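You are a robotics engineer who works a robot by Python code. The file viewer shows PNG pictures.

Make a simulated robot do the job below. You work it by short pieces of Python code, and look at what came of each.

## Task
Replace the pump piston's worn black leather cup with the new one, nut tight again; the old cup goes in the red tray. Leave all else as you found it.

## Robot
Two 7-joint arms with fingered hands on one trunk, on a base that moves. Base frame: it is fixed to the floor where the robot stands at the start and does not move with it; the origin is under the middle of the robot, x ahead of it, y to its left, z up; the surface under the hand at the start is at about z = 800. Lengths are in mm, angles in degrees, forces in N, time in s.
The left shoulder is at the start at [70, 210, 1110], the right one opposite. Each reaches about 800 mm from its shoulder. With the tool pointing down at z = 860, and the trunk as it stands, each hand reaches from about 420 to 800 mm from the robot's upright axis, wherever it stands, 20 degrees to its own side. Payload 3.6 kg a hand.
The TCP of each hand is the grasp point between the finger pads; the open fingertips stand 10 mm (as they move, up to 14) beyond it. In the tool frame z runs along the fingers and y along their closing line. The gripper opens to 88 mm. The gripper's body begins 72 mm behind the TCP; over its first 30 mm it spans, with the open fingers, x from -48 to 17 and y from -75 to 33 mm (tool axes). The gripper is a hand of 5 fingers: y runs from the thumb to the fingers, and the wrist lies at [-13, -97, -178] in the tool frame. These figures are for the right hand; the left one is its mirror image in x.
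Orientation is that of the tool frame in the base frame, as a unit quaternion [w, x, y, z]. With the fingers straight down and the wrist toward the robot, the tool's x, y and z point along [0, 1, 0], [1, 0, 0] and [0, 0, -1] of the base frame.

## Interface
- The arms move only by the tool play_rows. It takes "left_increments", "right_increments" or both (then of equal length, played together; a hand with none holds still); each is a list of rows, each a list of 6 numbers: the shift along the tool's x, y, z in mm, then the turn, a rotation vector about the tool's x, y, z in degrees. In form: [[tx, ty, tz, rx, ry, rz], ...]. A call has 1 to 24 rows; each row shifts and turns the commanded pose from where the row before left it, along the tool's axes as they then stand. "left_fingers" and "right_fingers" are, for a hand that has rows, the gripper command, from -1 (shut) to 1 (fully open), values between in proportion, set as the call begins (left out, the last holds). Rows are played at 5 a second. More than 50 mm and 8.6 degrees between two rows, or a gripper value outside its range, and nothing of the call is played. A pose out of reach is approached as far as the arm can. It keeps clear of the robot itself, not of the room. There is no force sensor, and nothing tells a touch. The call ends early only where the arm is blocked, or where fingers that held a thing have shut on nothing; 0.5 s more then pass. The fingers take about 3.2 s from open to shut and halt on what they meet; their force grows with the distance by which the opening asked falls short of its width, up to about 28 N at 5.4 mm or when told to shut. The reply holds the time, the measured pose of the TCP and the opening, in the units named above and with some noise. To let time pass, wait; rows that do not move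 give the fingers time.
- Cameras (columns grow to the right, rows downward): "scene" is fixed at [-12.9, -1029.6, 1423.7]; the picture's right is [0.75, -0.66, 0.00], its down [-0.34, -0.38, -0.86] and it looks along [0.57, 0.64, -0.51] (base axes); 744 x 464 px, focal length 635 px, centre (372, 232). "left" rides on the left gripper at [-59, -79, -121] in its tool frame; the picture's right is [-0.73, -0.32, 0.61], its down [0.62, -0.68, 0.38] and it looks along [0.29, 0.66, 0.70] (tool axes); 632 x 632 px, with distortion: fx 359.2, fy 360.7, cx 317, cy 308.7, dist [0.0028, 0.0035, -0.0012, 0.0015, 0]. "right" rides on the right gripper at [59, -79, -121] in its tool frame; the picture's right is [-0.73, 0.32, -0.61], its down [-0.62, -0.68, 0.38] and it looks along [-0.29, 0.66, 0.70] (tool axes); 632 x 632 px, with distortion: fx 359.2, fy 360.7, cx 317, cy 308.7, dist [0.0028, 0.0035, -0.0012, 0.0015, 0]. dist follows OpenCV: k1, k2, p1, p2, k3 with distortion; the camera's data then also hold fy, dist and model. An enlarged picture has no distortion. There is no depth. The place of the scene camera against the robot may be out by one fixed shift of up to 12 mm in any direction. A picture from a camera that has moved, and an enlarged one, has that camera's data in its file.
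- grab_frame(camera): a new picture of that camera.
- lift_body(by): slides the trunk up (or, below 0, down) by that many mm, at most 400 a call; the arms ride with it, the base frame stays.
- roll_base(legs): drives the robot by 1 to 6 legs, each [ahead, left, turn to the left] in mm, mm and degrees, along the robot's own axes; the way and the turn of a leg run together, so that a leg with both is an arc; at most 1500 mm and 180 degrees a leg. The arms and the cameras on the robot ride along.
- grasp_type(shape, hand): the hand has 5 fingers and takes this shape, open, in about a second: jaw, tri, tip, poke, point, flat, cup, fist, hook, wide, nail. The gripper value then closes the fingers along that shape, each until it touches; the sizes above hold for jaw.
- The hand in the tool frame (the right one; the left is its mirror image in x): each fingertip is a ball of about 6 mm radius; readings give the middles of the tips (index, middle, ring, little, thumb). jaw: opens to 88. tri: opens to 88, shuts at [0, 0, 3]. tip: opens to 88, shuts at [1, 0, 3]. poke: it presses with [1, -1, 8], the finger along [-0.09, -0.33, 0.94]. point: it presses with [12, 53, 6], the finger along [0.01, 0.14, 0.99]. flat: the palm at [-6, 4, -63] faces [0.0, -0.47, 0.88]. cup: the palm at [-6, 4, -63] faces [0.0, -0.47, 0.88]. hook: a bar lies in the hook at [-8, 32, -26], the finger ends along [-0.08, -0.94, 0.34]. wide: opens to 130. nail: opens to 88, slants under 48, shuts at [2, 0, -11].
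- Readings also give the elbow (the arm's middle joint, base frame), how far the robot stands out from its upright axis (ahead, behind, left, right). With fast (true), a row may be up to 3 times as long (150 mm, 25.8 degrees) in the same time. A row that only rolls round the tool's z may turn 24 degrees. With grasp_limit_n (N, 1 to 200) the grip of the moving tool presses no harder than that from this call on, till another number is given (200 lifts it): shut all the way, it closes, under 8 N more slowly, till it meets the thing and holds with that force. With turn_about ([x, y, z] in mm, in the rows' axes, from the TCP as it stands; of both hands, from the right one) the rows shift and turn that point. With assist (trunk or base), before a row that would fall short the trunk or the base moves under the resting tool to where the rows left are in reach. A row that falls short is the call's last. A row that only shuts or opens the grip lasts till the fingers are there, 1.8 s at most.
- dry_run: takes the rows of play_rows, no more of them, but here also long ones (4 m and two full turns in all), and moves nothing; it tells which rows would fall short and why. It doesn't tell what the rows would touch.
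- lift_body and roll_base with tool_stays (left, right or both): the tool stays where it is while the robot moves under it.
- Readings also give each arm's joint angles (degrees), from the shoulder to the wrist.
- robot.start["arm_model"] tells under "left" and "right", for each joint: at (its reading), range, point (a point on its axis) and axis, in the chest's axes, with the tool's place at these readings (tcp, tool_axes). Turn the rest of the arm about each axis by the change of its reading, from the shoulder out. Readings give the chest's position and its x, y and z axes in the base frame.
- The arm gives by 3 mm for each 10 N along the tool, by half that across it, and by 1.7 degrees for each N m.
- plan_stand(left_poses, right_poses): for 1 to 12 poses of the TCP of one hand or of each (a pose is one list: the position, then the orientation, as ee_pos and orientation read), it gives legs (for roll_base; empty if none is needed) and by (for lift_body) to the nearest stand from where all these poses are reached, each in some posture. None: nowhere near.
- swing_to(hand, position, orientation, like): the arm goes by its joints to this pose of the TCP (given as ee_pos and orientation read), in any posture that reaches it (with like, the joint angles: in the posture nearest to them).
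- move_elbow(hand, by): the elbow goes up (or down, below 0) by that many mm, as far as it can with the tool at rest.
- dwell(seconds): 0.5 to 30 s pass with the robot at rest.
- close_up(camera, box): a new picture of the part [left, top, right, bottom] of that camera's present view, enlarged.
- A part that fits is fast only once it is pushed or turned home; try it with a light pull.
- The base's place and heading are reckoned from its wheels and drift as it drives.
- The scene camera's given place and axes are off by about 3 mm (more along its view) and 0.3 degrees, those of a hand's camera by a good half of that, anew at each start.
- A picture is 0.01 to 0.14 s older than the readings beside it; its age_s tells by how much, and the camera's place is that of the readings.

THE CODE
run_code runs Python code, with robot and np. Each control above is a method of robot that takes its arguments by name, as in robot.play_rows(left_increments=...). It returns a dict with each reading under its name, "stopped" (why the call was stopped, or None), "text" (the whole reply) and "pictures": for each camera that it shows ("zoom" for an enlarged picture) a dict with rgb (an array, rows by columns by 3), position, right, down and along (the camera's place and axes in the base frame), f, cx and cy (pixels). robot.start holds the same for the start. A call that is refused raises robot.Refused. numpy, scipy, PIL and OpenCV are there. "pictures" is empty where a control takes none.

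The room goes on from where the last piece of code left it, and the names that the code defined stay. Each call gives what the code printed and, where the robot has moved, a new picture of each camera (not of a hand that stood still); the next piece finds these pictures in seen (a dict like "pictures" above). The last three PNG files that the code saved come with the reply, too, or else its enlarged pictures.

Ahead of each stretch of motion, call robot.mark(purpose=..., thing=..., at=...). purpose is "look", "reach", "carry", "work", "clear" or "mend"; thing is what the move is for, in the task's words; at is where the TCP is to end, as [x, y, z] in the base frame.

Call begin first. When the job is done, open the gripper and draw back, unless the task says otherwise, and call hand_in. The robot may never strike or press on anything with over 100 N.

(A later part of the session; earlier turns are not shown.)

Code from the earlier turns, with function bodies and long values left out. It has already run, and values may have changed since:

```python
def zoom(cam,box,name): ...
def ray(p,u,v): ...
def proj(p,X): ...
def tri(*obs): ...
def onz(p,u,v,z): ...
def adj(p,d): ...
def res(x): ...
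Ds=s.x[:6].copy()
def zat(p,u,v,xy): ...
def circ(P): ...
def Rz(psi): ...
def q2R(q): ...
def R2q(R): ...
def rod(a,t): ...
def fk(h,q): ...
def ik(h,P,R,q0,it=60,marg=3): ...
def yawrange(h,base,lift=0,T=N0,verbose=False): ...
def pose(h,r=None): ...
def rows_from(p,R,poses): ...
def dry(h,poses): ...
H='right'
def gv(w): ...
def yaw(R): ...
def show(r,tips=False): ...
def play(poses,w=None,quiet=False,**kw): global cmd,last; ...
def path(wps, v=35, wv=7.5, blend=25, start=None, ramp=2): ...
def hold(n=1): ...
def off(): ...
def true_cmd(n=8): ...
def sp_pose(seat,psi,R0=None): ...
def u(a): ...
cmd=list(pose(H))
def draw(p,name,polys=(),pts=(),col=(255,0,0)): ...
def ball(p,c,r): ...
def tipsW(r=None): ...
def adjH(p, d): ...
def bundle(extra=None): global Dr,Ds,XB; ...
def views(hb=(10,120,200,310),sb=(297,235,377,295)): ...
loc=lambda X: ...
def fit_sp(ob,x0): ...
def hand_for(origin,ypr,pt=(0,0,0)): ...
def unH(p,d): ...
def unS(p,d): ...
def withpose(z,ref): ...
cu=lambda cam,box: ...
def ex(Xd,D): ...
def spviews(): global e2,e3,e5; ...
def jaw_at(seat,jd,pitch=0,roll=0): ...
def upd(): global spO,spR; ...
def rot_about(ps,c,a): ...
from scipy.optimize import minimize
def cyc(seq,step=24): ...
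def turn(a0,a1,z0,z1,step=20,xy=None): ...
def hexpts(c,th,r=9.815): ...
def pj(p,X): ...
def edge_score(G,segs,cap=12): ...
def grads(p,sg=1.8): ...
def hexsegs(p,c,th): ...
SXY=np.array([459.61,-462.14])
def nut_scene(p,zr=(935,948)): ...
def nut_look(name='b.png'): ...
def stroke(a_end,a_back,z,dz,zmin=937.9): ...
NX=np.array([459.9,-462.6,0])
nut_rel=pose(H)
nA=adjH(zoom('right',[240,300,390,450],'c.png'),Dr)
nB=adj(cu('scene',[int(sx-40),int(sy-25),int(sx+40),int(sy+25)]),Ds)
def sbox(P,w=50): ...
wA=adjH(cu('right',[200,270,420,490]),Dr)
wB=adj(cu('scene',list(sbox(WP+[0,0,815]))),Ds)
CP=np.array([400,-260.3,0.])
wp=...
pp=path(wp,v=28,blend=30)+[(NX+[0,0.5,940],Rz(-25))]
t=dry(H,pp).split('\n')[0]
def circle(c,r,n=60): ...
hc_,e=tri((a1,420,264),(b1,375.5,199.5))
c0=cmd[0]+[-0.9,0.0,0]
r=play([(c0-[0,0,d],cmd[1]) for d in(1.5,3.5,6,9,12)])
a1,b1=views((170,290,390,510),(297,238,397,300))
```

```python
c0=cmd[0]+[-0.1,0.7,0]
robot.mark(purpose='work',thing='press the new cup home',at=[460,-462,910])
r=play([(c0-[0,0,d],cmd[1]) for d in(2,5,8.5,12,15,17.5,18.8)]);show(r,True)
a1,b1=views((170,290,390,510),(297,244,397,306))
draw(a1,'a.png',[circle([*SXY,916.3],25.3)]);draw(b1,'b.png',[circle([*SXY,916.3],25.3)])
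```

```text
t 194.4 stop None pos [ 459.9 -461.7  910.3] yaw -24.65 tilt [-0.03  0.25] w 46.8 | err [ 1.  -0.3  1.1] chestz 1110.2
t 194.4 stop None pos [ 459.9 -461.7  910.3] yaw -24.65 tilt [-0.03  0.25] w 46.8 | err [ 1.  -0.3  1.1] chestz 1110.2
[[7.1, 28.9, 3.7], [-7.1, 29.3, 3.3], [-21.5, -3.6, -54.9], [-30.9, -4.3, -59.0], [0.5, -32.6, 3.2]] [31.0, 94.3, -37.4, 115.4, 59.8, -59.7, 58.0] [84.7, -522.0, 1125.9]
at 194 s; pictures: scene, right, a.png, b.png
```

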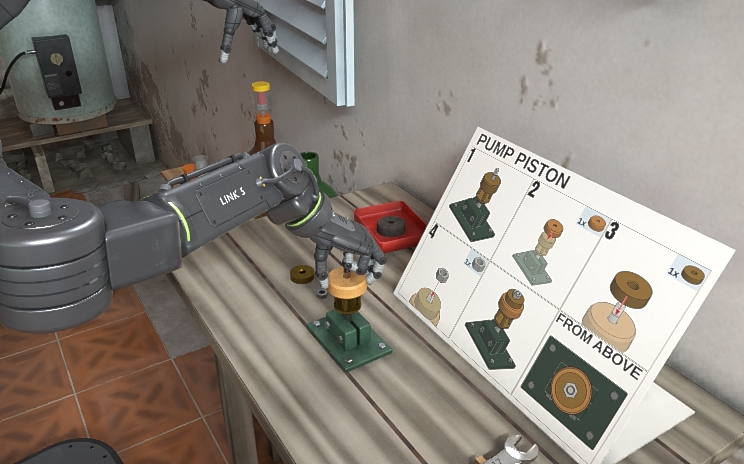

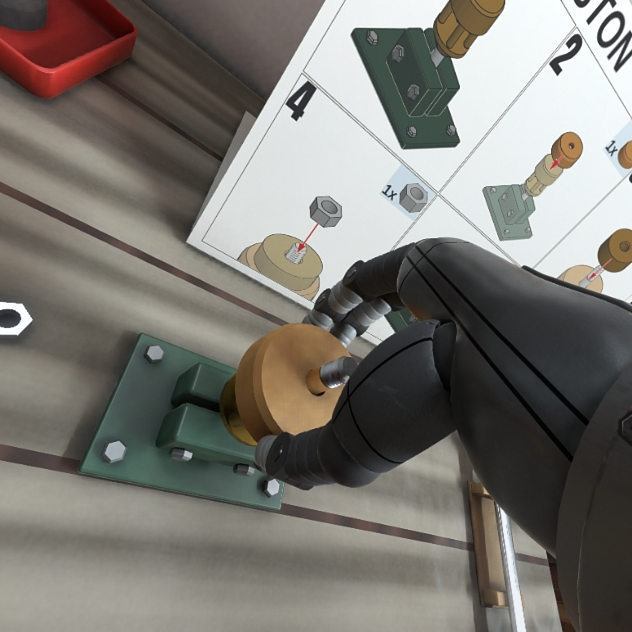

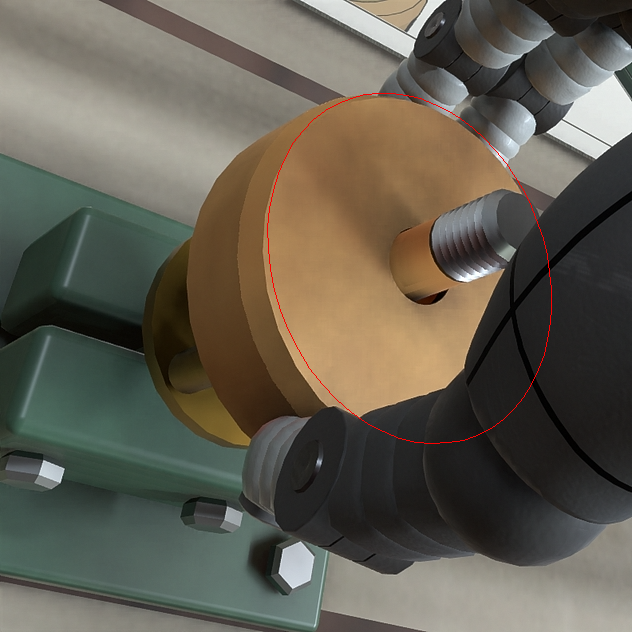

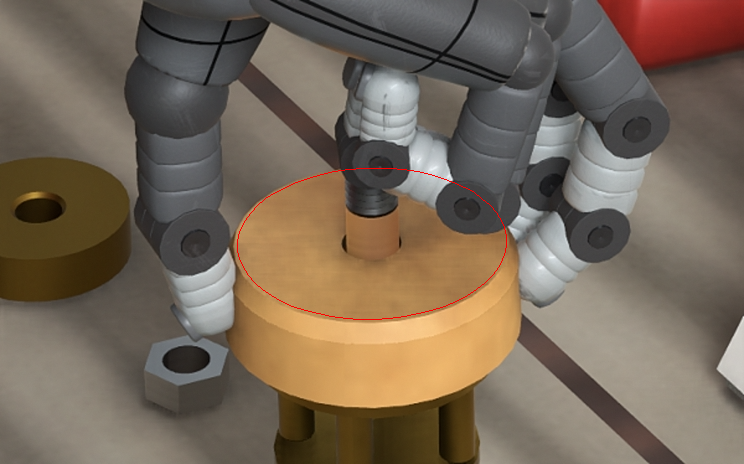

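```python
def circ_score(G,p,c,r,cap=6):
    q=pj(p,circle(c,r,25));return edge_score(G,np.stack([q[:-1],q[1:]],1),cap)
def fit_circ(ps,c0,rs,span=3):
    Gs=[grads(p,2.0) for p in ps];f=lambda c:-sum(circ_score(G,p,c,r) for G,p in zip(Gs,ps) for r in rs)
    g=np.arange(-span,span+.1,1.0);best=min((f(c0+[x,y,z]),x,y,z) for x in g for y in g for z in g)
    x0=c0+best[1:];s=minimize(f,x0,method='Nelder-Mead',options=dict(initial_simplex=x0+np.r_[np.zeros((1,3)),np.eye(3)*.4]));return s.x,-s.fun/len(ps)/len(rs)
wc,sc_=fit_circ([wA,wB],np.array([506,-282,812.]),[21,6.3]);print(wc,sc_)
assert np.linalg.norm(wc-[506,-282,812])<4
robot.mark(purpose='clear',thing='new cup',at=[460,-462,965])
r=play(hold(1),w=64)
WP=np.array([wc[0],wc[1],0])+u(-25)*1.2
wp=[(NX+[0,0.5,972],Rz(-25)),(WP+[-2,-20,950],Rz(-25)),(WP+[0,0,818],Rz(-25))]
pp=path(wp,v=34,blend=25)+[(WP+[0,0,810.6],Rz(-25))]
t=dry(H,pp).split('\n')[0];print(len(pp),t)
if t.startswith('every'):
    robot.mark(purpose='reach',thing='brass washer',at=[float(WP[0]),float(WP[1]),810.5])
    r=play(pp);show(r,True)
    a1,b1=views((200,270,420,490),sbox(WP+[0,0,815],70))
```

```text
[ 505.91 -283.32  814.02] 0.7186712176875261
t 196.0 stop None pos [ 459.4 -461.5  909.2] yaw -24.65 tilt [-0.03  0.25] w 63.5 | err [ 0.5 -0.1  0. ] chestz 1110.2
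14 every row is in reach
t 199.3 stop None pos [ 505.5 -284.4  810.6] yaw -24.49 tilt [-0.12  0.19] w 63.3 | err [-1.5  -0.57  0.  ] chestz 1105.2
t 199.3 stop None pos [ 505.5 -284.4  810.6] yaw -24.49 tilt [-0.12  0.19] w 63.3 | err [-1.5  -0.57  0.  ] chestz 1105.2
[[7.5, 38.0, 2.9], [-7.7, 38.3, 2.4], [-21.4, -6.2, -46.0], [-29.8, -6.9, -52.0], [-0.1, -39.1, 2.4]] [90.8, 61.5, -113.4, 116.9, 40.0, -68.9, 96.4] [242.5, -468.1, 1099.6]
at 199 s; pictures: scene, right, a.png, b.png
```

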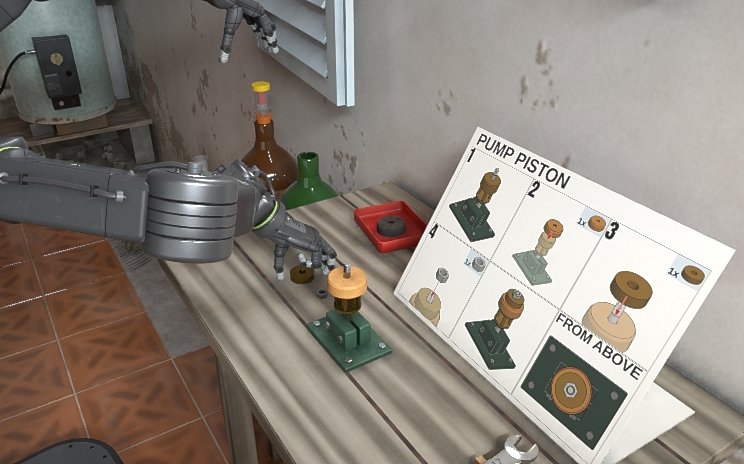

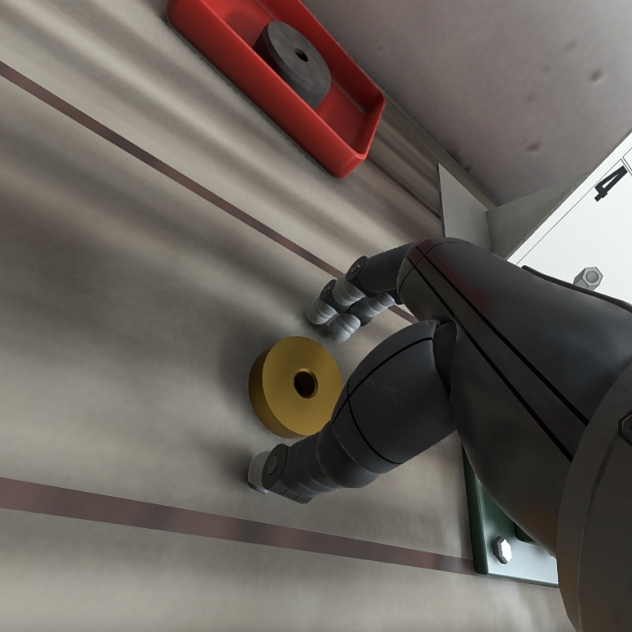

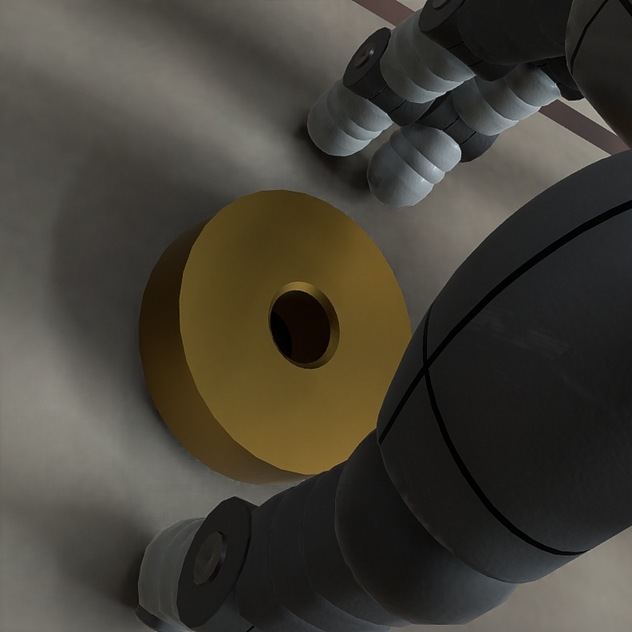

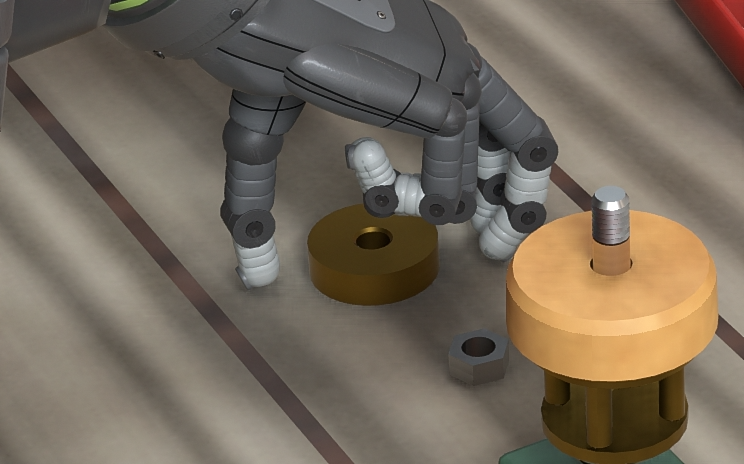

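```python
c0=cmd[0]+[1.0,0.8,0.3]
r=play([(c0,cmd[1])]*6,w=0,grasp_limit_n=10);show(r,True)
wp=[(WP+[0,0,900],Rz(-25)),(NX+[10,50,972],Rz(-25)),(NX+[0.3,0.3,968],Rz(-25)),(NX+[0.3,0.3,955],Rz(-25))]
pp=path(wp,v=28,blend=30)+[(NX+[0.3,0.3,951],Rz(-25))]
t=dry(H,pp).split('\n')[0];print(len(pp),t)
if t.startswith('every') and 28<r['right_width']<44:
    robot.mark(purpose='carry',thing='brass washer onto the stud',at=[460,-462,925])
    r=play(pp);show(r,True)
    a1,b1=views((180,290,390,500),(297,226,397,288))
    wc,sc_=fit_circ([a1,b1],pose(H)[0]+[-1,0.5,3],[21,6.3]);print(wc,sc_,wc[:2]-SXY)
    draw(a1,'a.png',[circle(wc,21),circle(wc,6.3),circle([*SXY,916.1],25.3)]);draw(b1,'b.png',[circle(wc,21),circle(wc,6.3),circle([*SXY,916.1],25.3)])
```

```text
t 201.0 stop None pos [ 506.8 -283.2  810.2] yaw -24.65 tilt [-0.03  0.25] w 36.0 | err [-1.2  -0.17 -0.7 ] chestz 1105.2
t 201.0 stop None pos [ 506.8 -283.2  810.2] yaw -24.65 tilt [-0.03  0.25] w 36.0 | err [-1.2  -0.17 -0.7 ] chestz 1105.2
[[7.5, 22.2, 2.7], [-6.9, 22.8, 3.1], [-20.9, -5.8, -47.9], [-30.3, -7.4, -53.5], [0.2, -25.0, 1.6]] [90.7, 61.1, -113.3, 116.6, 40.1, -68.9, 96.5] [241.0, -466.7, 1094.3]
14 every row is in reach
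t 204.2 stop None pos [ 461.  -462.1  950.6] yaw -24.49 tilt [-0.03  0.25] w 33.3 | err [ 0.8  0.2 -0.4] chestz 1108.4
t 204.2 stop None pos [ 461.  -462.1  950.6] yaw -24.49 tilt [-0.03  0.25] w 33.3 | err [ 0.8  0.2 -0.4] chestz 1108.4
[[7.5, 20.1, 2.4], [-7.7, 22.4, 2.6], [-20.3, -4.0, -55.1], [-31.1, -5.0, -58.6], [0.2, -25.6, 2.9]] [104.4, 92.6, -99.9, 115.4, 63.2, -69.8, 51.7] [83.0, -518.8, 1110.3]
[ 458.44 -462.79  952.79] 0.8024104875506277 [-1.17 -0.65]
at 204 s; pictures: scene, right, a.png, b.png
```

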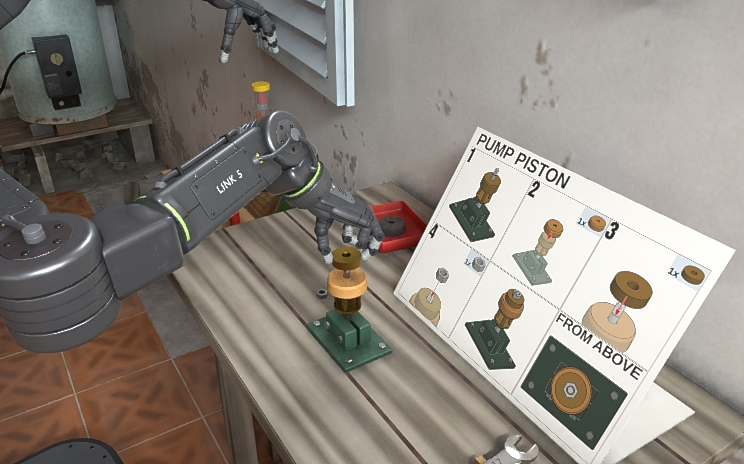

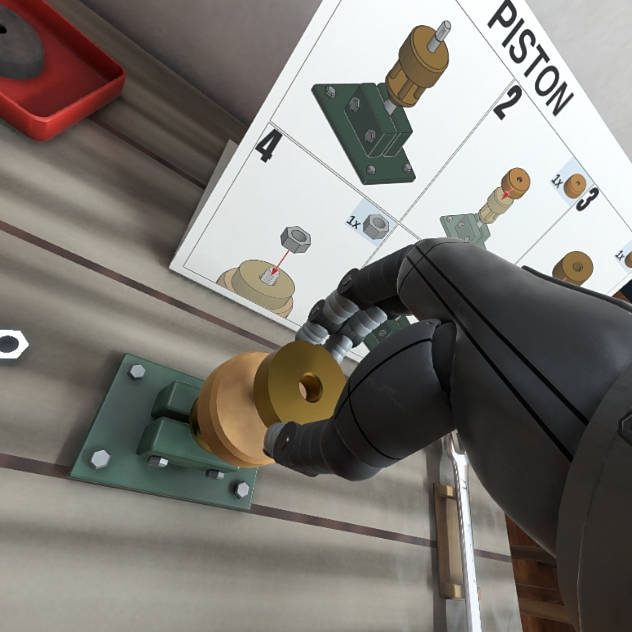

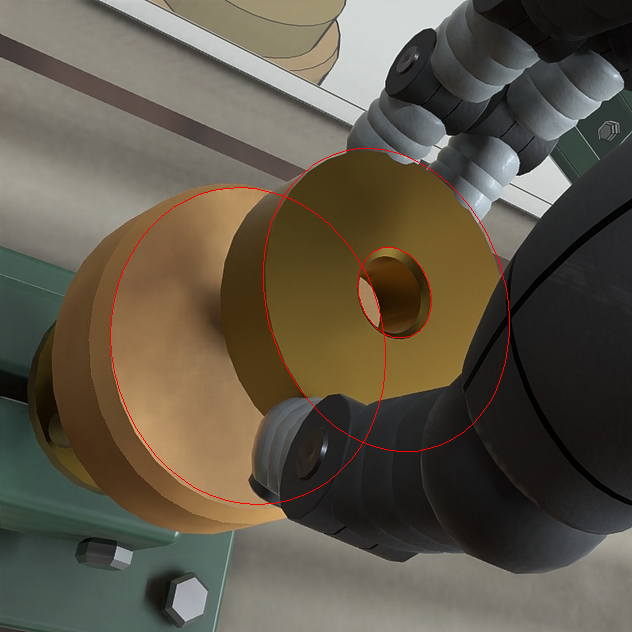

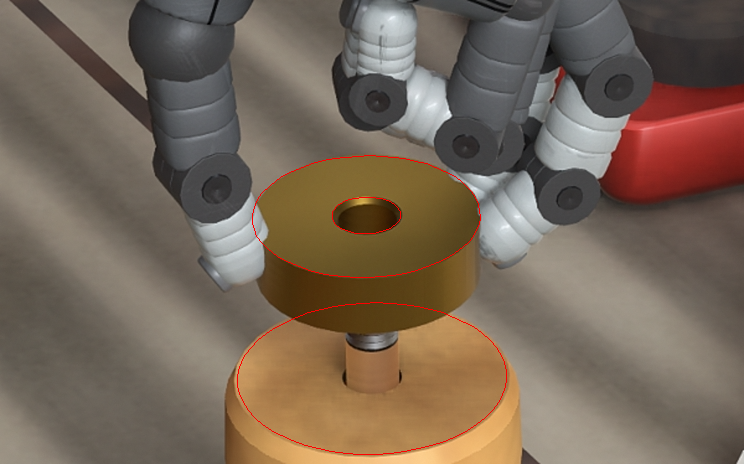

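```python
rel0=wc-pose(H)[0]
c0=cmd[0]+[1.5,0.7,0]
r=play([(c0-[0,0,d],cmd[1]) for d in(1,2.5,4.5,7,10)])
a1,b1=views((180,290,390,500),(297,232,397,294))
wc,sc_=fit_circ([a1,b1],pose(H)[0]+rel0,[21,6.3]);print(wc,sc_,wc[:2]-SXY,wc-pose(H)[0]-rel0)
if sc_>0.6 and wc[2]<944.5 and np.linalg.norm(wc[:2]-SXY)<1.2:
    r=play([(c0-[0,0,d],cmd[1]) for d in(13,17,21,24,25.5)]);show(r,True)
    a1,b1=views((180,290,390,500),(297,238,397,300))
    wc,sc_=fit_circ([a1,b1],pose(H)[0]+rel0,[21]);print(wc,sc_,wc[:2]-SXY)
draw(a1,'a.png',[circle(wc,21)]);draw(b1,'b.png',[circle(wc,21)])
```

```text
t 205.7 stop None pos [ 462.1 -461.2  940.6] yaw -24.49 tilt [-0.03  0.25] w 33.3 | err [ 0.4  0.4 -0.4] chestz 1108.5
[ 459.15 -463.28  943.56] 0.7914579634913166 [-0.46 -1.14] [-0.39 -1.38  0.78]
at 206 s; pictures: scene, right, a.png, b.png
```

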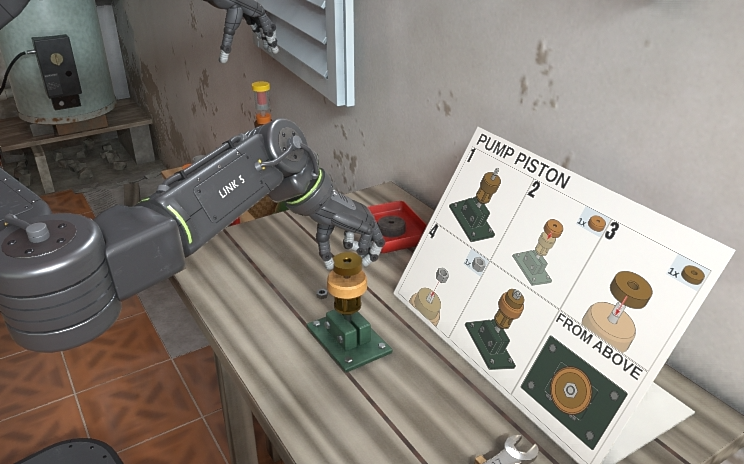

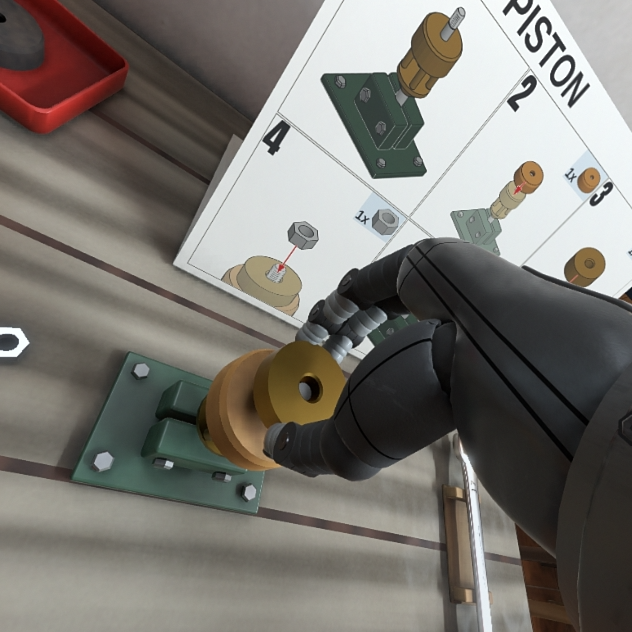

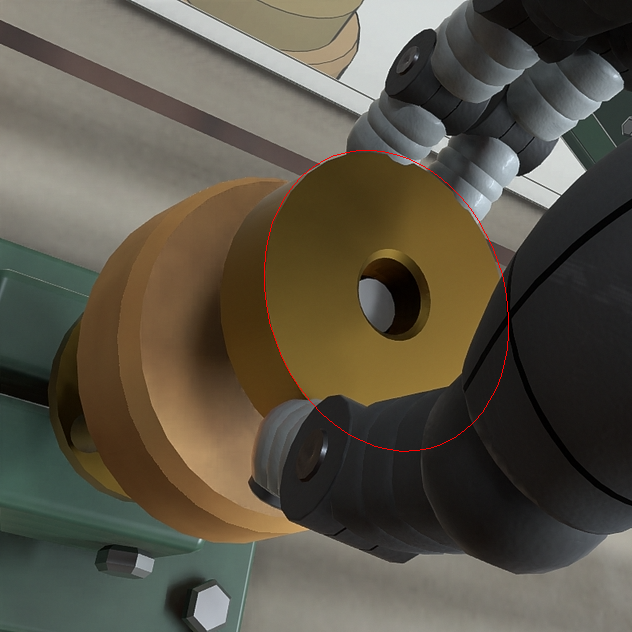

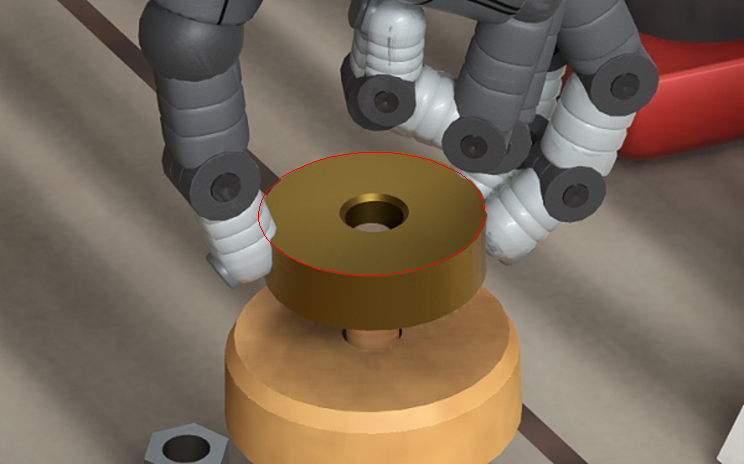

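```python
c0=c0+[-0.2,0.3,0]
r=play([(c0-[0,0,d],cmd[1]) for d in(12.5,16.5,20.5,24,25.8)]);show(r,True)
a1,b1=views((180,290,390,500),(297,238,397,300))
draw(a1,'a.png',[circle([*SXY,928.2],21)]);draw(b1,'b.png',[circle([*SXY,928.2],21)])
def fit_hex(ps,c0,th0=None,span=2):
    Gs=[grads(p,2.2) for p in ps];f=lambda x:-sum(edge_score(G,hexsegs(p,x[:3],x[3]*5),6) for G,p in zip(Gs,ps))/len(ps)
    g=np.arange(-span,span+.1,1.0);ths=np.arange(0,60,6) if th0 is None else th0+np.arange(-12,13,6)
    L=sorted((f(np.r_[c0+[x,y,z],t/5]),x,y,z,t) for x in g for y in g for z in g for t in ths)[:6];out=[]
    for b in L:
        x0=np.r_[c0+b[1:4],b[4]/5];s=minimize(f,x0,method='Nelder-Mead',options=dict(initial_simplex=x0+np.r_[np.zeros((1,4)),np.eye(4)*.4]));out.append((s.fun,tuple(s.x)))
    fn,x=min(out);return np.array(x[:3]),x[3]*5%60,-fn
nc,nth,sc_=fit_hex([nA,nB],np.array([497.5,-344.5,809.]),50);print(nc,nth,sc_,nut_rel[0])
draw(nA,'c.png',[hexpts(nc,nth)])
```

```text
t 206.9 stop None pos [ 461.3 -461.9  926.7] yaw -24.65 tilt [0.03 0.16] w 33.0 | err [-0.2 -0.6  1.5] chestz 1108.5
t 206.9 stop None pos [ 461.3 -461.9  926.7] yaw -24.65 tilt [0.03 0.16] w 33.0 | err [-0.2 -0.6  1.5] chestz 1108.5
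[[6.6, 21.0, 2.9], [-7.7, 22.4, 2.6], [-21.2, -2.6, -55.4], [-31.1, -5.0, -58.6], [0.2, -25.6, 2.9]] [101.4, 92.4, -101.8, 115.2, 60.4, -65.8, 54.0] [84.8, -519.1, 1107.9]
[ 498.4  -347.05  809.57] 42.35783069824539 0.7019522454814731 [ 497.6 -344.6  809.4]
at 207 s; pictures: scene, right, a.png, b.png, c.png
```

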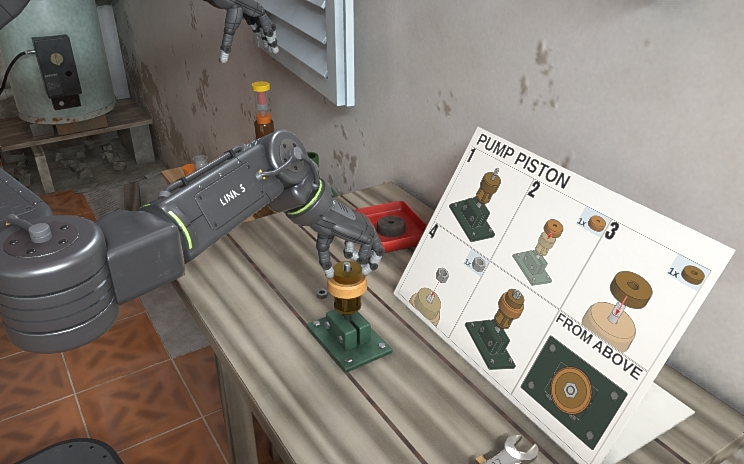

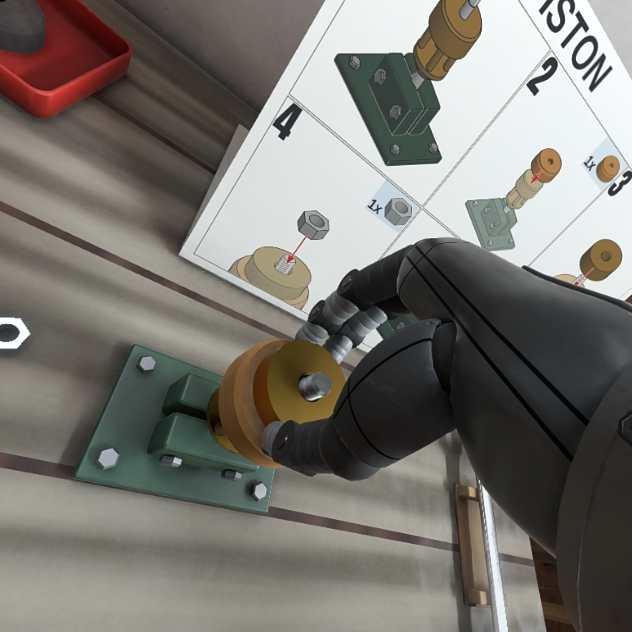

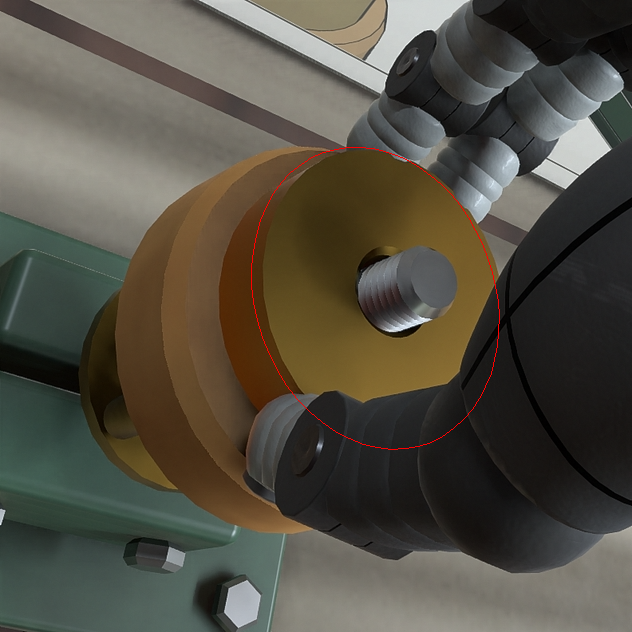

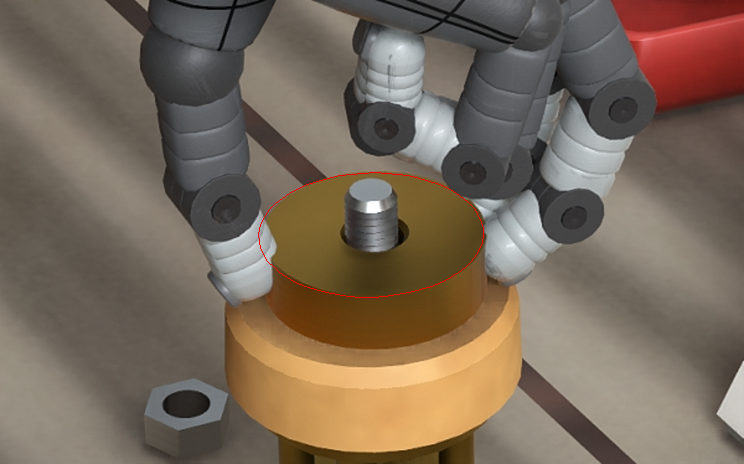

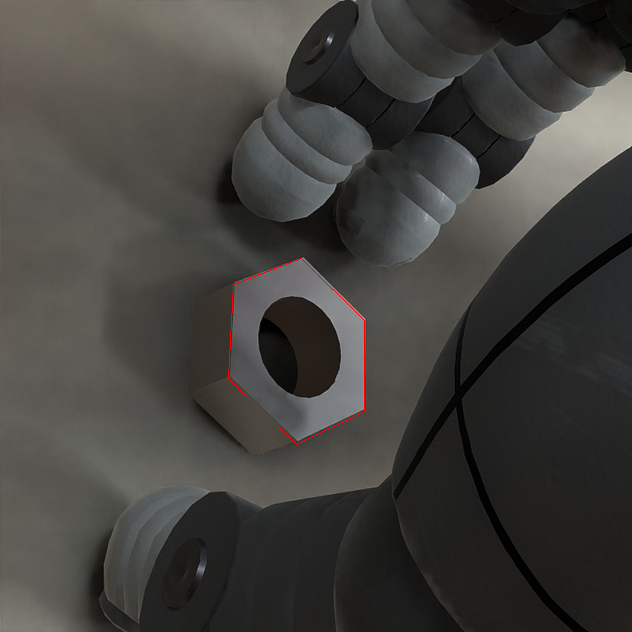

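```python
robot.mark(purpose='clear',thing='brass washer',at=[460,-462,965])
r=play(hold(1),w=50)
tc=true_cmd();print(tc-cmd[0]);cmd[0]=tc
NUTP=np.array([nc[0],nc[1],0])
for an in(-45,15):
  base=[(NX+[1,1,965],Rz(-25)),(NUTP+[-10,-50,960],Rz((an-25)/2)),(NUTP+[0,0,900],Rz(an)),(NUTP+[0,0,810],Rz(an)),(NUTP+[0,0,900],Rz(an)),(NUTP+[-10,-50,960],Rz(an)),(NX+[0,0,942],Rz(an))]
  for seq in([an,-97,33,-97],[an,33,-97,33],[an,-45,85,-45,85],[an,-60,70,-60,70]):
    A=cyc(seq,33) if seq[0]!=seq[1] else cyc(seq[1:],33)
    print(an,seq,dry(H,base+[(NX+[0,0,942],Rz(a)) for a in A[:17]]).split('\n')[0][:160])
```

```text
t 208.5 stop None pos [ 462.4 -461.9  923.4] yaw -24.65 tilt [-0.03  0.25] w 50.8 | err [ 0.9 -0.6 -1.8] chestz 1108.4
[ 1.06 -0.48 -0.42]
-45 [-45, -97, 33, -97] every row is in reach
-45 [-45, 33, -97, 33] every row is in reach
-45 [-45, -45, 85, -45, 85] every row is in reach
-45 [-45, -60, 70, -60, 70] every row is in reach
15 [15, -97, 33, -97] every row is in reach
15 [15, 33, -97, 33] every row is in reach
15 [15, -45, 85, -45, 85] every row is in reach
15 [15, -60, 70, -60, 70] right hand would fall short: row 18 (row 18: joint 6 at its end (1 is at the shoulder); short by 0.0 mm and 15.0 degrees; another posture of the arm reaches the
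at 208 s; pictures: scene, right
```

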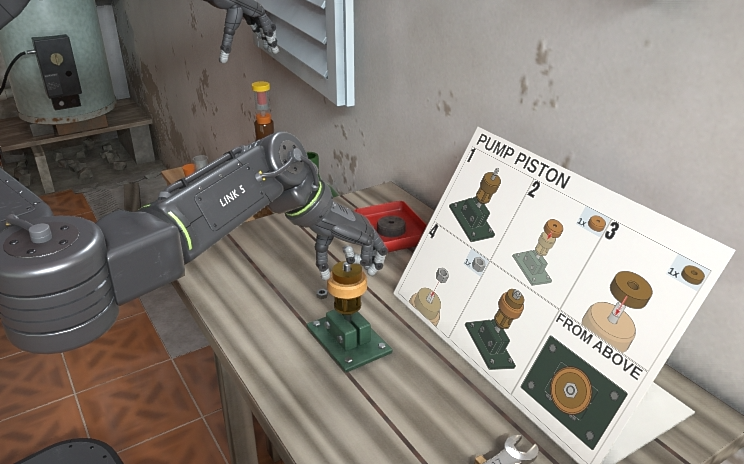

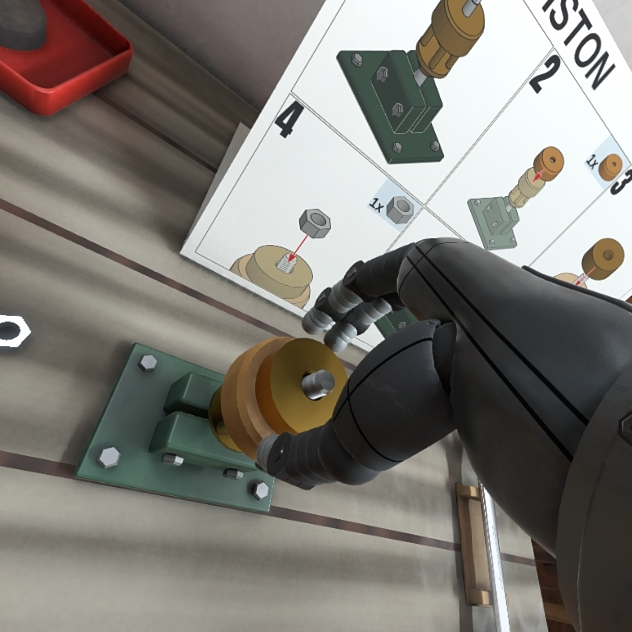

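```python
NUTP=np.array([498.0,-346.0,0])
wp=[(NX+[1.5,0.3,970],Rz(-27)),(NUTP+[-2,-15,955],Rz(-44)),(NUTP+[0,0,832],Rz(-44))]
pp=path(wp,v=34,blend=25)
t=dry(H,pp).split('\n')[0];print(len(pp),t)
if t.startswith('every'):
    robot.mark(purpose='reach',thing='nut',at=[498,-346,810])
    r=play(pp);show(r,True)
    a1,b1=views((200,300,380,480),sbox(NUTP+[0,0,815],45))
    nc,nth,sc_=fit_hex([a1,b1],np.array([498.4,-347,809.5]),42);print(nc,nth,sc_)
    d=nc-pose(H)[0];d[2]=0;print(d);d=np.clip(d,-3,3)*0.7
    r=play(path([(NUTP+d+[0,0,809.6],Rz(-44))],v=7),w=28);show(r,True)
    a1,b1=views((240,300,390,450),sbox(NUTP+[0,0,810],40))
    nc,nth,sc_=fit_hex([a1,b1],np.array([498.4,-347,809.5]),42);p_,Rt=pose(H);print(nc,nth,sc_,Rt.T@(nc-p_))
```

```text
10 every row is in reach
t 211.1 stop None pos [ 496.1 -342.9  831.3] yaw -43.84 tilt [-0.09  0.21] w 50.9 | err [-1.9  3.1 -0.7] chestz 1109.7
t 211.1 stop None pos [ 496.1 -342.9  831.3] yaw -43.84 tilt [-0.09  0.21] w 50.9 | err [-1.9  3.1 -0.7] chestz 1109.7
[[7.3, 31.0, 3.6], [-6.8, 30.5, 3.0], [-21.0, -6.4, -47.2], [-29.8, -5.9, -52.3], [0.4, -32.8, 2.8]] [109.4, 61.7, -133.0, 116.1, 47.7, -71.7, 111.3] [234.3, -469.2, 1148.4]
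[ 498.28 -347.3   808.88] 41.67739659327245 0.7369781786417567
[ 2.18 -4.4   0.  ]
t 212.8 stop None pos [ 497.6 -347.6  810.7] yaw -43.84 tilt [0.06 0.15] w 27.9 | err [-1.93  0.5   1.1 ] chestz 1109.4
t 212.8 stop None pos [ 497.6 -347.6  810.7] yaw -43.84 tilt [0.06 0.15] w 27.9 | err [-1.93  0.5   1.1 ] chestz 1109.4
[[7.1, 19.5, 3.5], [-7.1, 19.9, 3.3], [-21.1, -6.2, -46.0], [-30.4, -6.6, -51.8], [-0.4, -20.2, 1.7]] [103.3, 61.8, -129.6, 113.9, 44.7, -70.8, 111.6] [231.4, -470.3, 1131.3]
[ 499.22 -347.35  809.19] 41.727695549178954 0.7478438970875734 [1.3  1.   1.51]
at 213 s; pictures: scene, right, a.png, b.png
```

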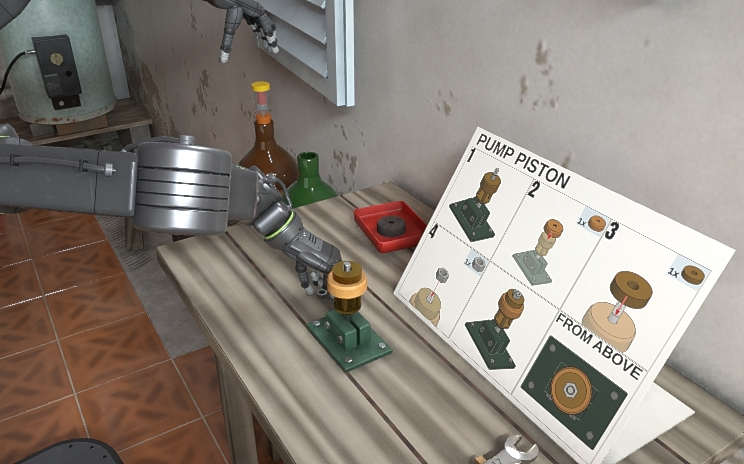

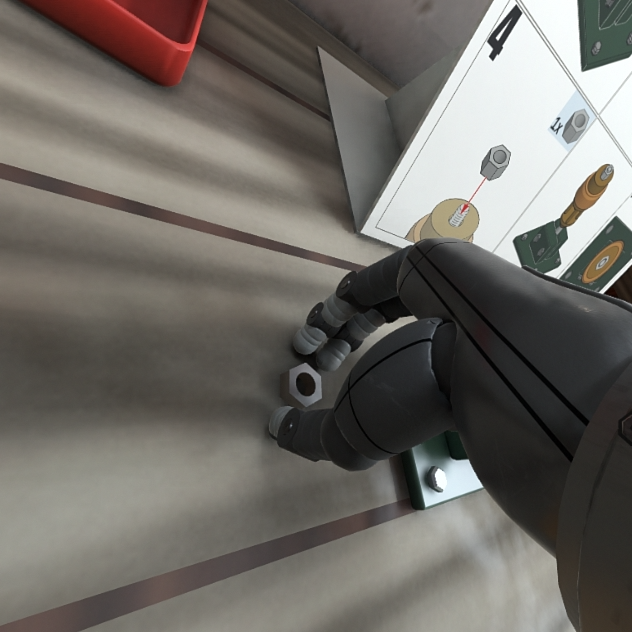

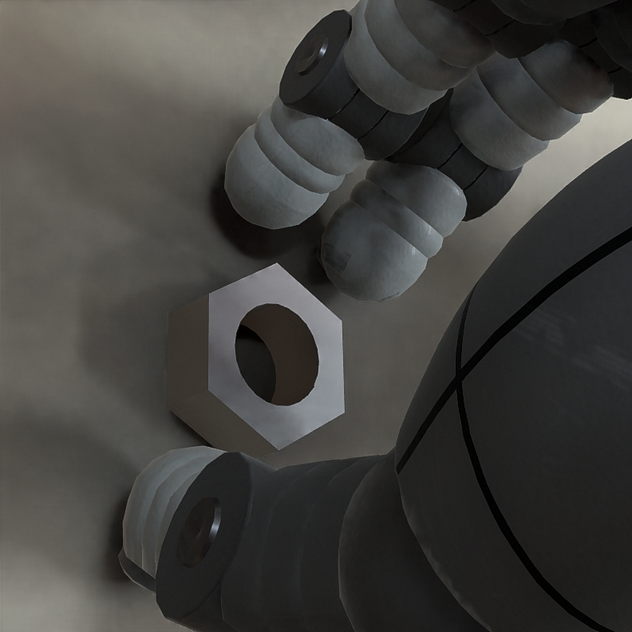

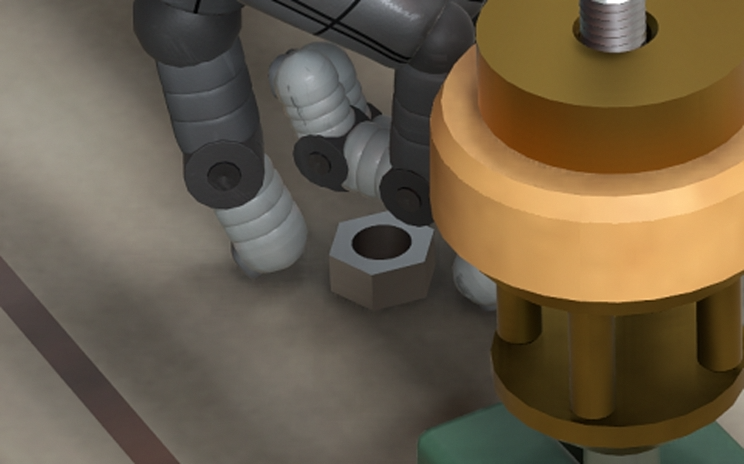

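```python
c0=cmd[0]+cmd[1]@[1.4,0.6,1.3]
r=play([(c0,cmd[1])]*6,w=0,grasp_limit_n=7);show(r,True)
a0=adjH(zoom('right',[240,300,390,450],'c.png'),Dr)
if r['right_width']>7:
    robot.mark(purpose='carry',thing='nut onto the stud',at=[460,-462,943])
    r=play([(c0+[0,0,d],cmd[1]) for d in(3,9,17)]);show(r,True)
a1,b1=views((240,300,390,450),sbox(NUTP+[0,0,820],40))
```

```text
t 214.5 stop None pos [ 500.9 -347.5  809.5] yaw -43.84 tilt [-0.04  0.11] w 10.4 | err [-0.03  0.01  1.2 ] chestz 1109.4
t 214.5 stop None pos [ 500.9 -347.5  809.5] yaw -43.84 tilt [-0.04  0.11] w 10.4 | err [-0.03  0.01  1.2 ] chestz 1109.4
[[8.1, 4.9, 2.5], [-6.7, 11.9, 2.6], [-21.1, -5.5, -48.7], [-29.3, -6.9, -54.7], [1.0, -12.9, 2.9]] [103.1, 61.5, -129.5, 113.5, 44.7, -70.6, 111.6] [238.7, -470.5, 1130.1]
t 215.6 stop None pos [ 499.  -346.2  826.5] yaw -43.84 tilt [0.06 0.15] w 8.8 | err [-1.93  1.31  1.2 ] chestz 1109.4
t 215.6 stop None pos [ 499.  -346.2  826.5] yaw -43.84 tilt [0.06 0.15] w 8.8 | err [-1.93  1.31  1.2 ] chestz 1109.4
[[6.6, 5.9, 3.0], [-7.9, 11.3, 4.6], [-20.8, -5.7, -53.6], [-30.3, -5.8, -58.1], [0.4, -12.6, 1.8]] [105.0, 62.8, -128.5, 114.9, 46.5, -72.3, 109.6] [227.3, -472.1, 1134.1]
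at 216 s; pictures: scene, right, c.png, a.png, b.png
```

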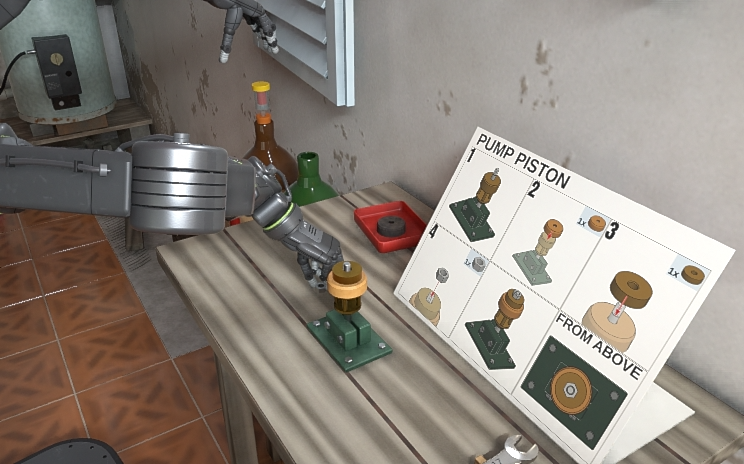

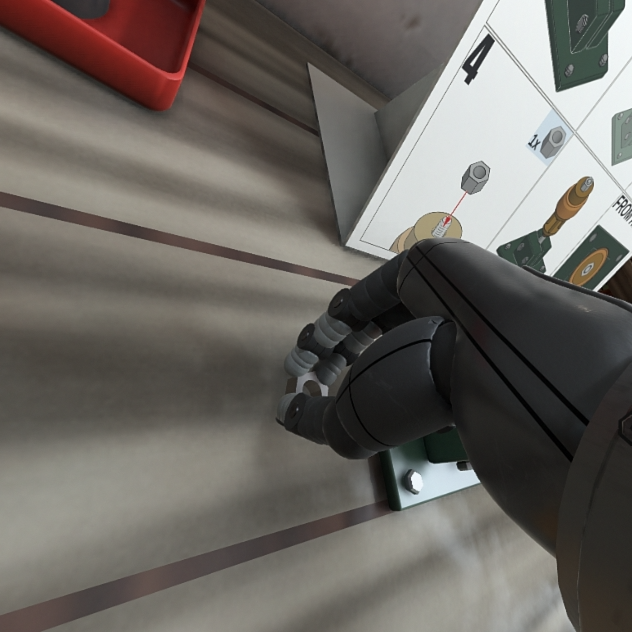

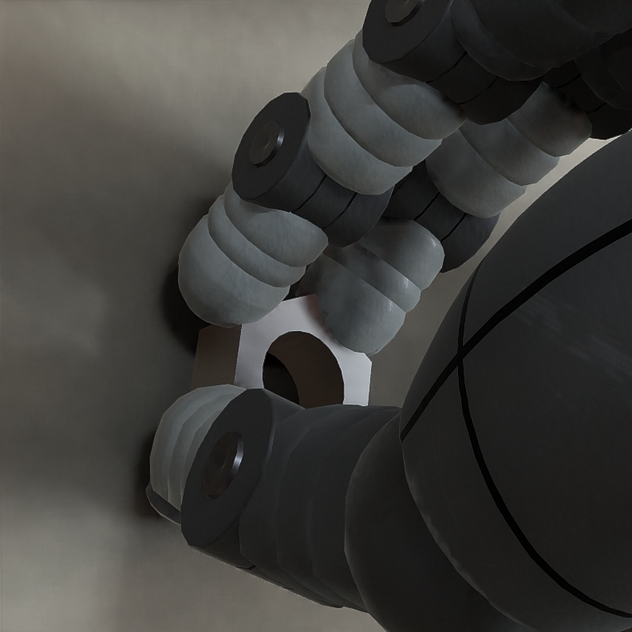

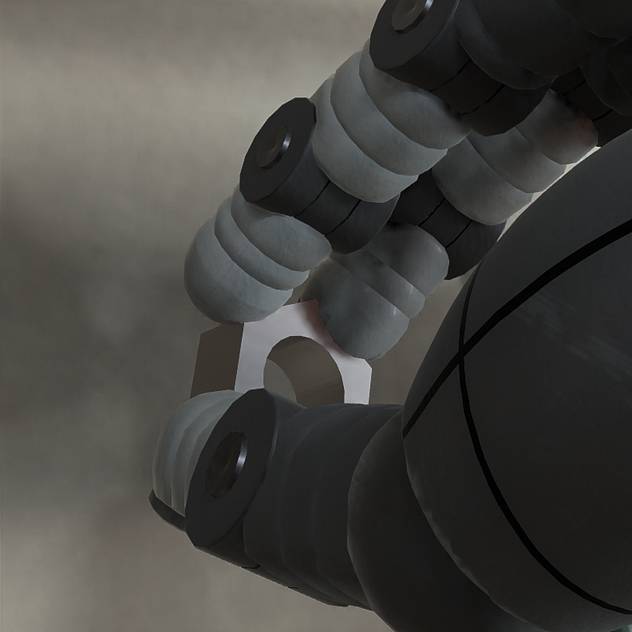

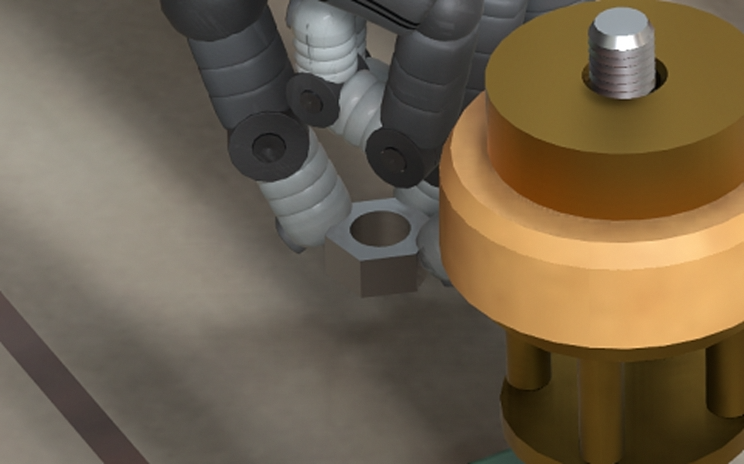

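```python
p_,Rt=pose(H)
nc,nth,sc_=fit_hex([a1,b1],p_+Rt@[-0.5,-2.5,0.5],25);nT=Rt.T@(nc-p_);nrel=nth-yaw(Rt);print(nT,nth,sc_)
an=-25;Q=np.r_[SXY,0]-Rz(an)@[nT[0],nT[1],0]
wp=[(cmd[0]+[0,0,85],Rz(-38)),(Q+[8,35,972],Rz(an)),(Q+[0,0,966],Rz(an)),(Q+[0,0,954],Rz(an))]
pp=path(wp,v=24,blend=25)+[(Q+[0,0,950],Rz(an))]
t=dry(H,pp).split('\n')[0];print(len(pp),t)
if t.startswith('every'):
    r=play(pp);show(r,True)
    a1,b1=views((230,320,360,450),(307,232,387,282))
    p_,Rt=pose(H)
    nc,nth,sc_=fit_hex([a1,b1],p_+Rt@nT,nrel+an);print(nc,nth,sc_,Rt.T@(nc-p_),nc[:2]-SXY)
    draw(a1,'a.png',[hexpts(nc,nth),circle([*SXY,928.2],21),circle([*SXY,937.8],3.6)]);draw(b1,'b.png',[hexpts(nc,nth),hexpts(nc-[0,0,8],nth),circle([*SXY,928.2],21)])
```

```text
[-0.43  0.85  1.96] 35.29428714314088 0.3660030907581442
13 every row is in reach
t 218.8 stop None pos [ 459.2 -462.8  949.4] yaw -25.16 tilt [-0.18  0.29] w 9.1 | err [ 0.18 -1.41 -0.6 ] chestz 1109.7
t 218.8 stop None pos [ 459.2 -462.8  949.4] yaw -25.16 tilt [-0.18  0.29] w 9.1 | err [ 0.18 -1.41 -0.6 ] chestz 1109.7
[[6.6, 5.9, 3.0], [-8.9, 10.8, 3.0], [-21.2, -3.0, -55.5], [-31.1, -5.2, -59.7], [0.4, -12.6, 1.8]] [124.0, 93.0, -118.9, 115.7, 62.4, -71.0, 51.9] [85.2, -518.0, 1100.3]
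[ 458.55 -463.36  946.37] 47.251766073984925 0.5599611404594231 [-0.79 -0.33  3.03] [-1.06 -1.22]
at 219 s; pictures: scene, right, a.png, b.png
```

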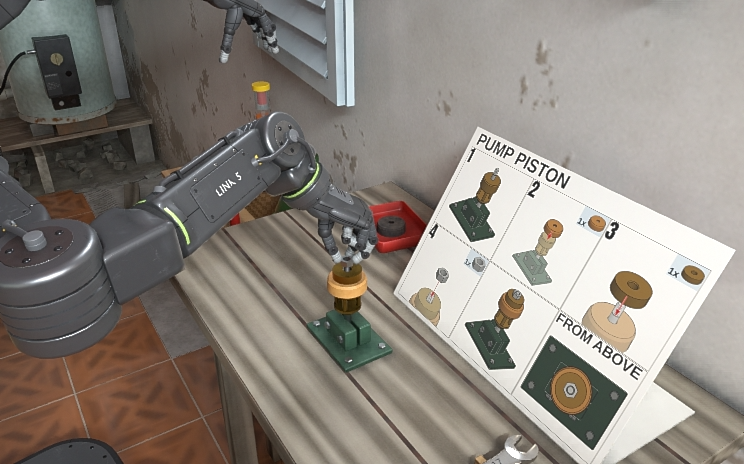

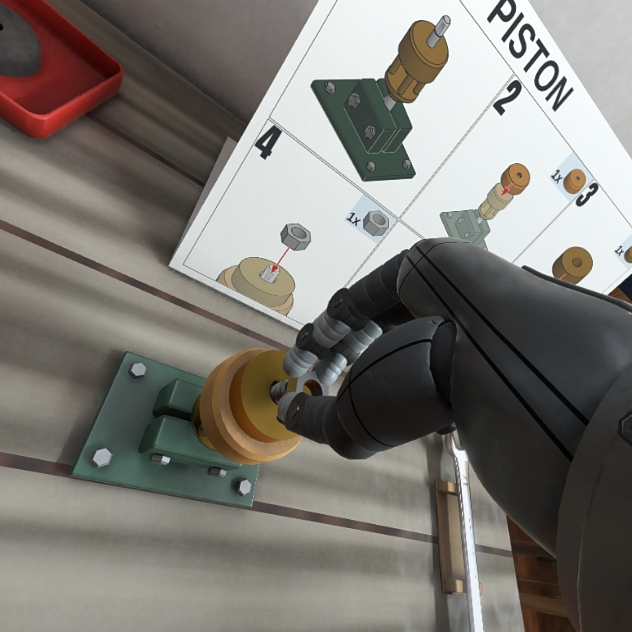

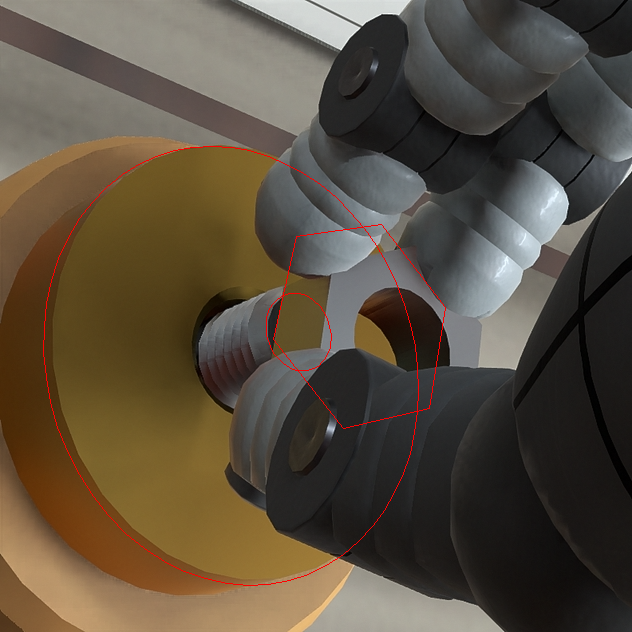

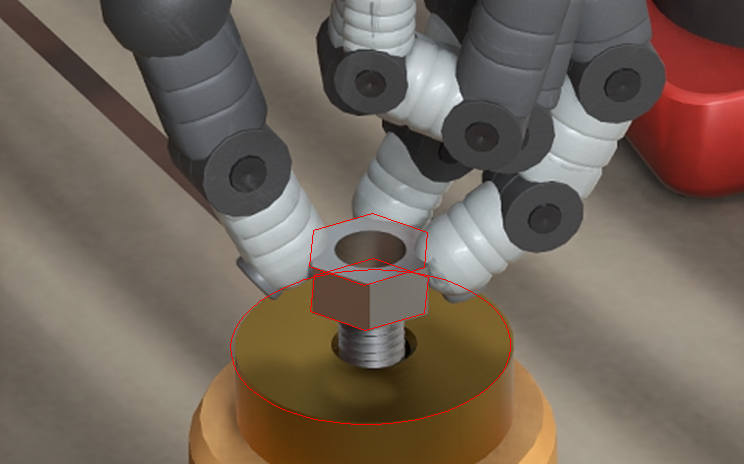

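```python
c1,e1_=tri((a1,402,345),(b1,370.5,248.5));c2,e2_=tri((a1,481,320),(b1,369,284));print(c1,e1_,c2,e2_,c2-c1,c1[:2]-SXY)
a2=adjH(zoom('right',[260,345,350,435],'a.png'),Dr)
nth=47.5
draw(a2,'a.png',[hexpts(c1,nth),hexpts(c1-[0,0,8],nth),circle(c1,5.25),circle([*SXY,928.2],6.3),circle([*SXY,936.3],5)])
b2=adj(zoom('scene',[322,245,372,276],'b.png'),Ds)
```

```text
[ 456.59 -466.09  948.55] [0.15, 0.15] [ 455.77 -472.13  948.82] [4.2, 4.2] [-0.82 -6.04  0.27] [-3.02 -3.95]
at 219 s; pictures: a.png, b.png
```

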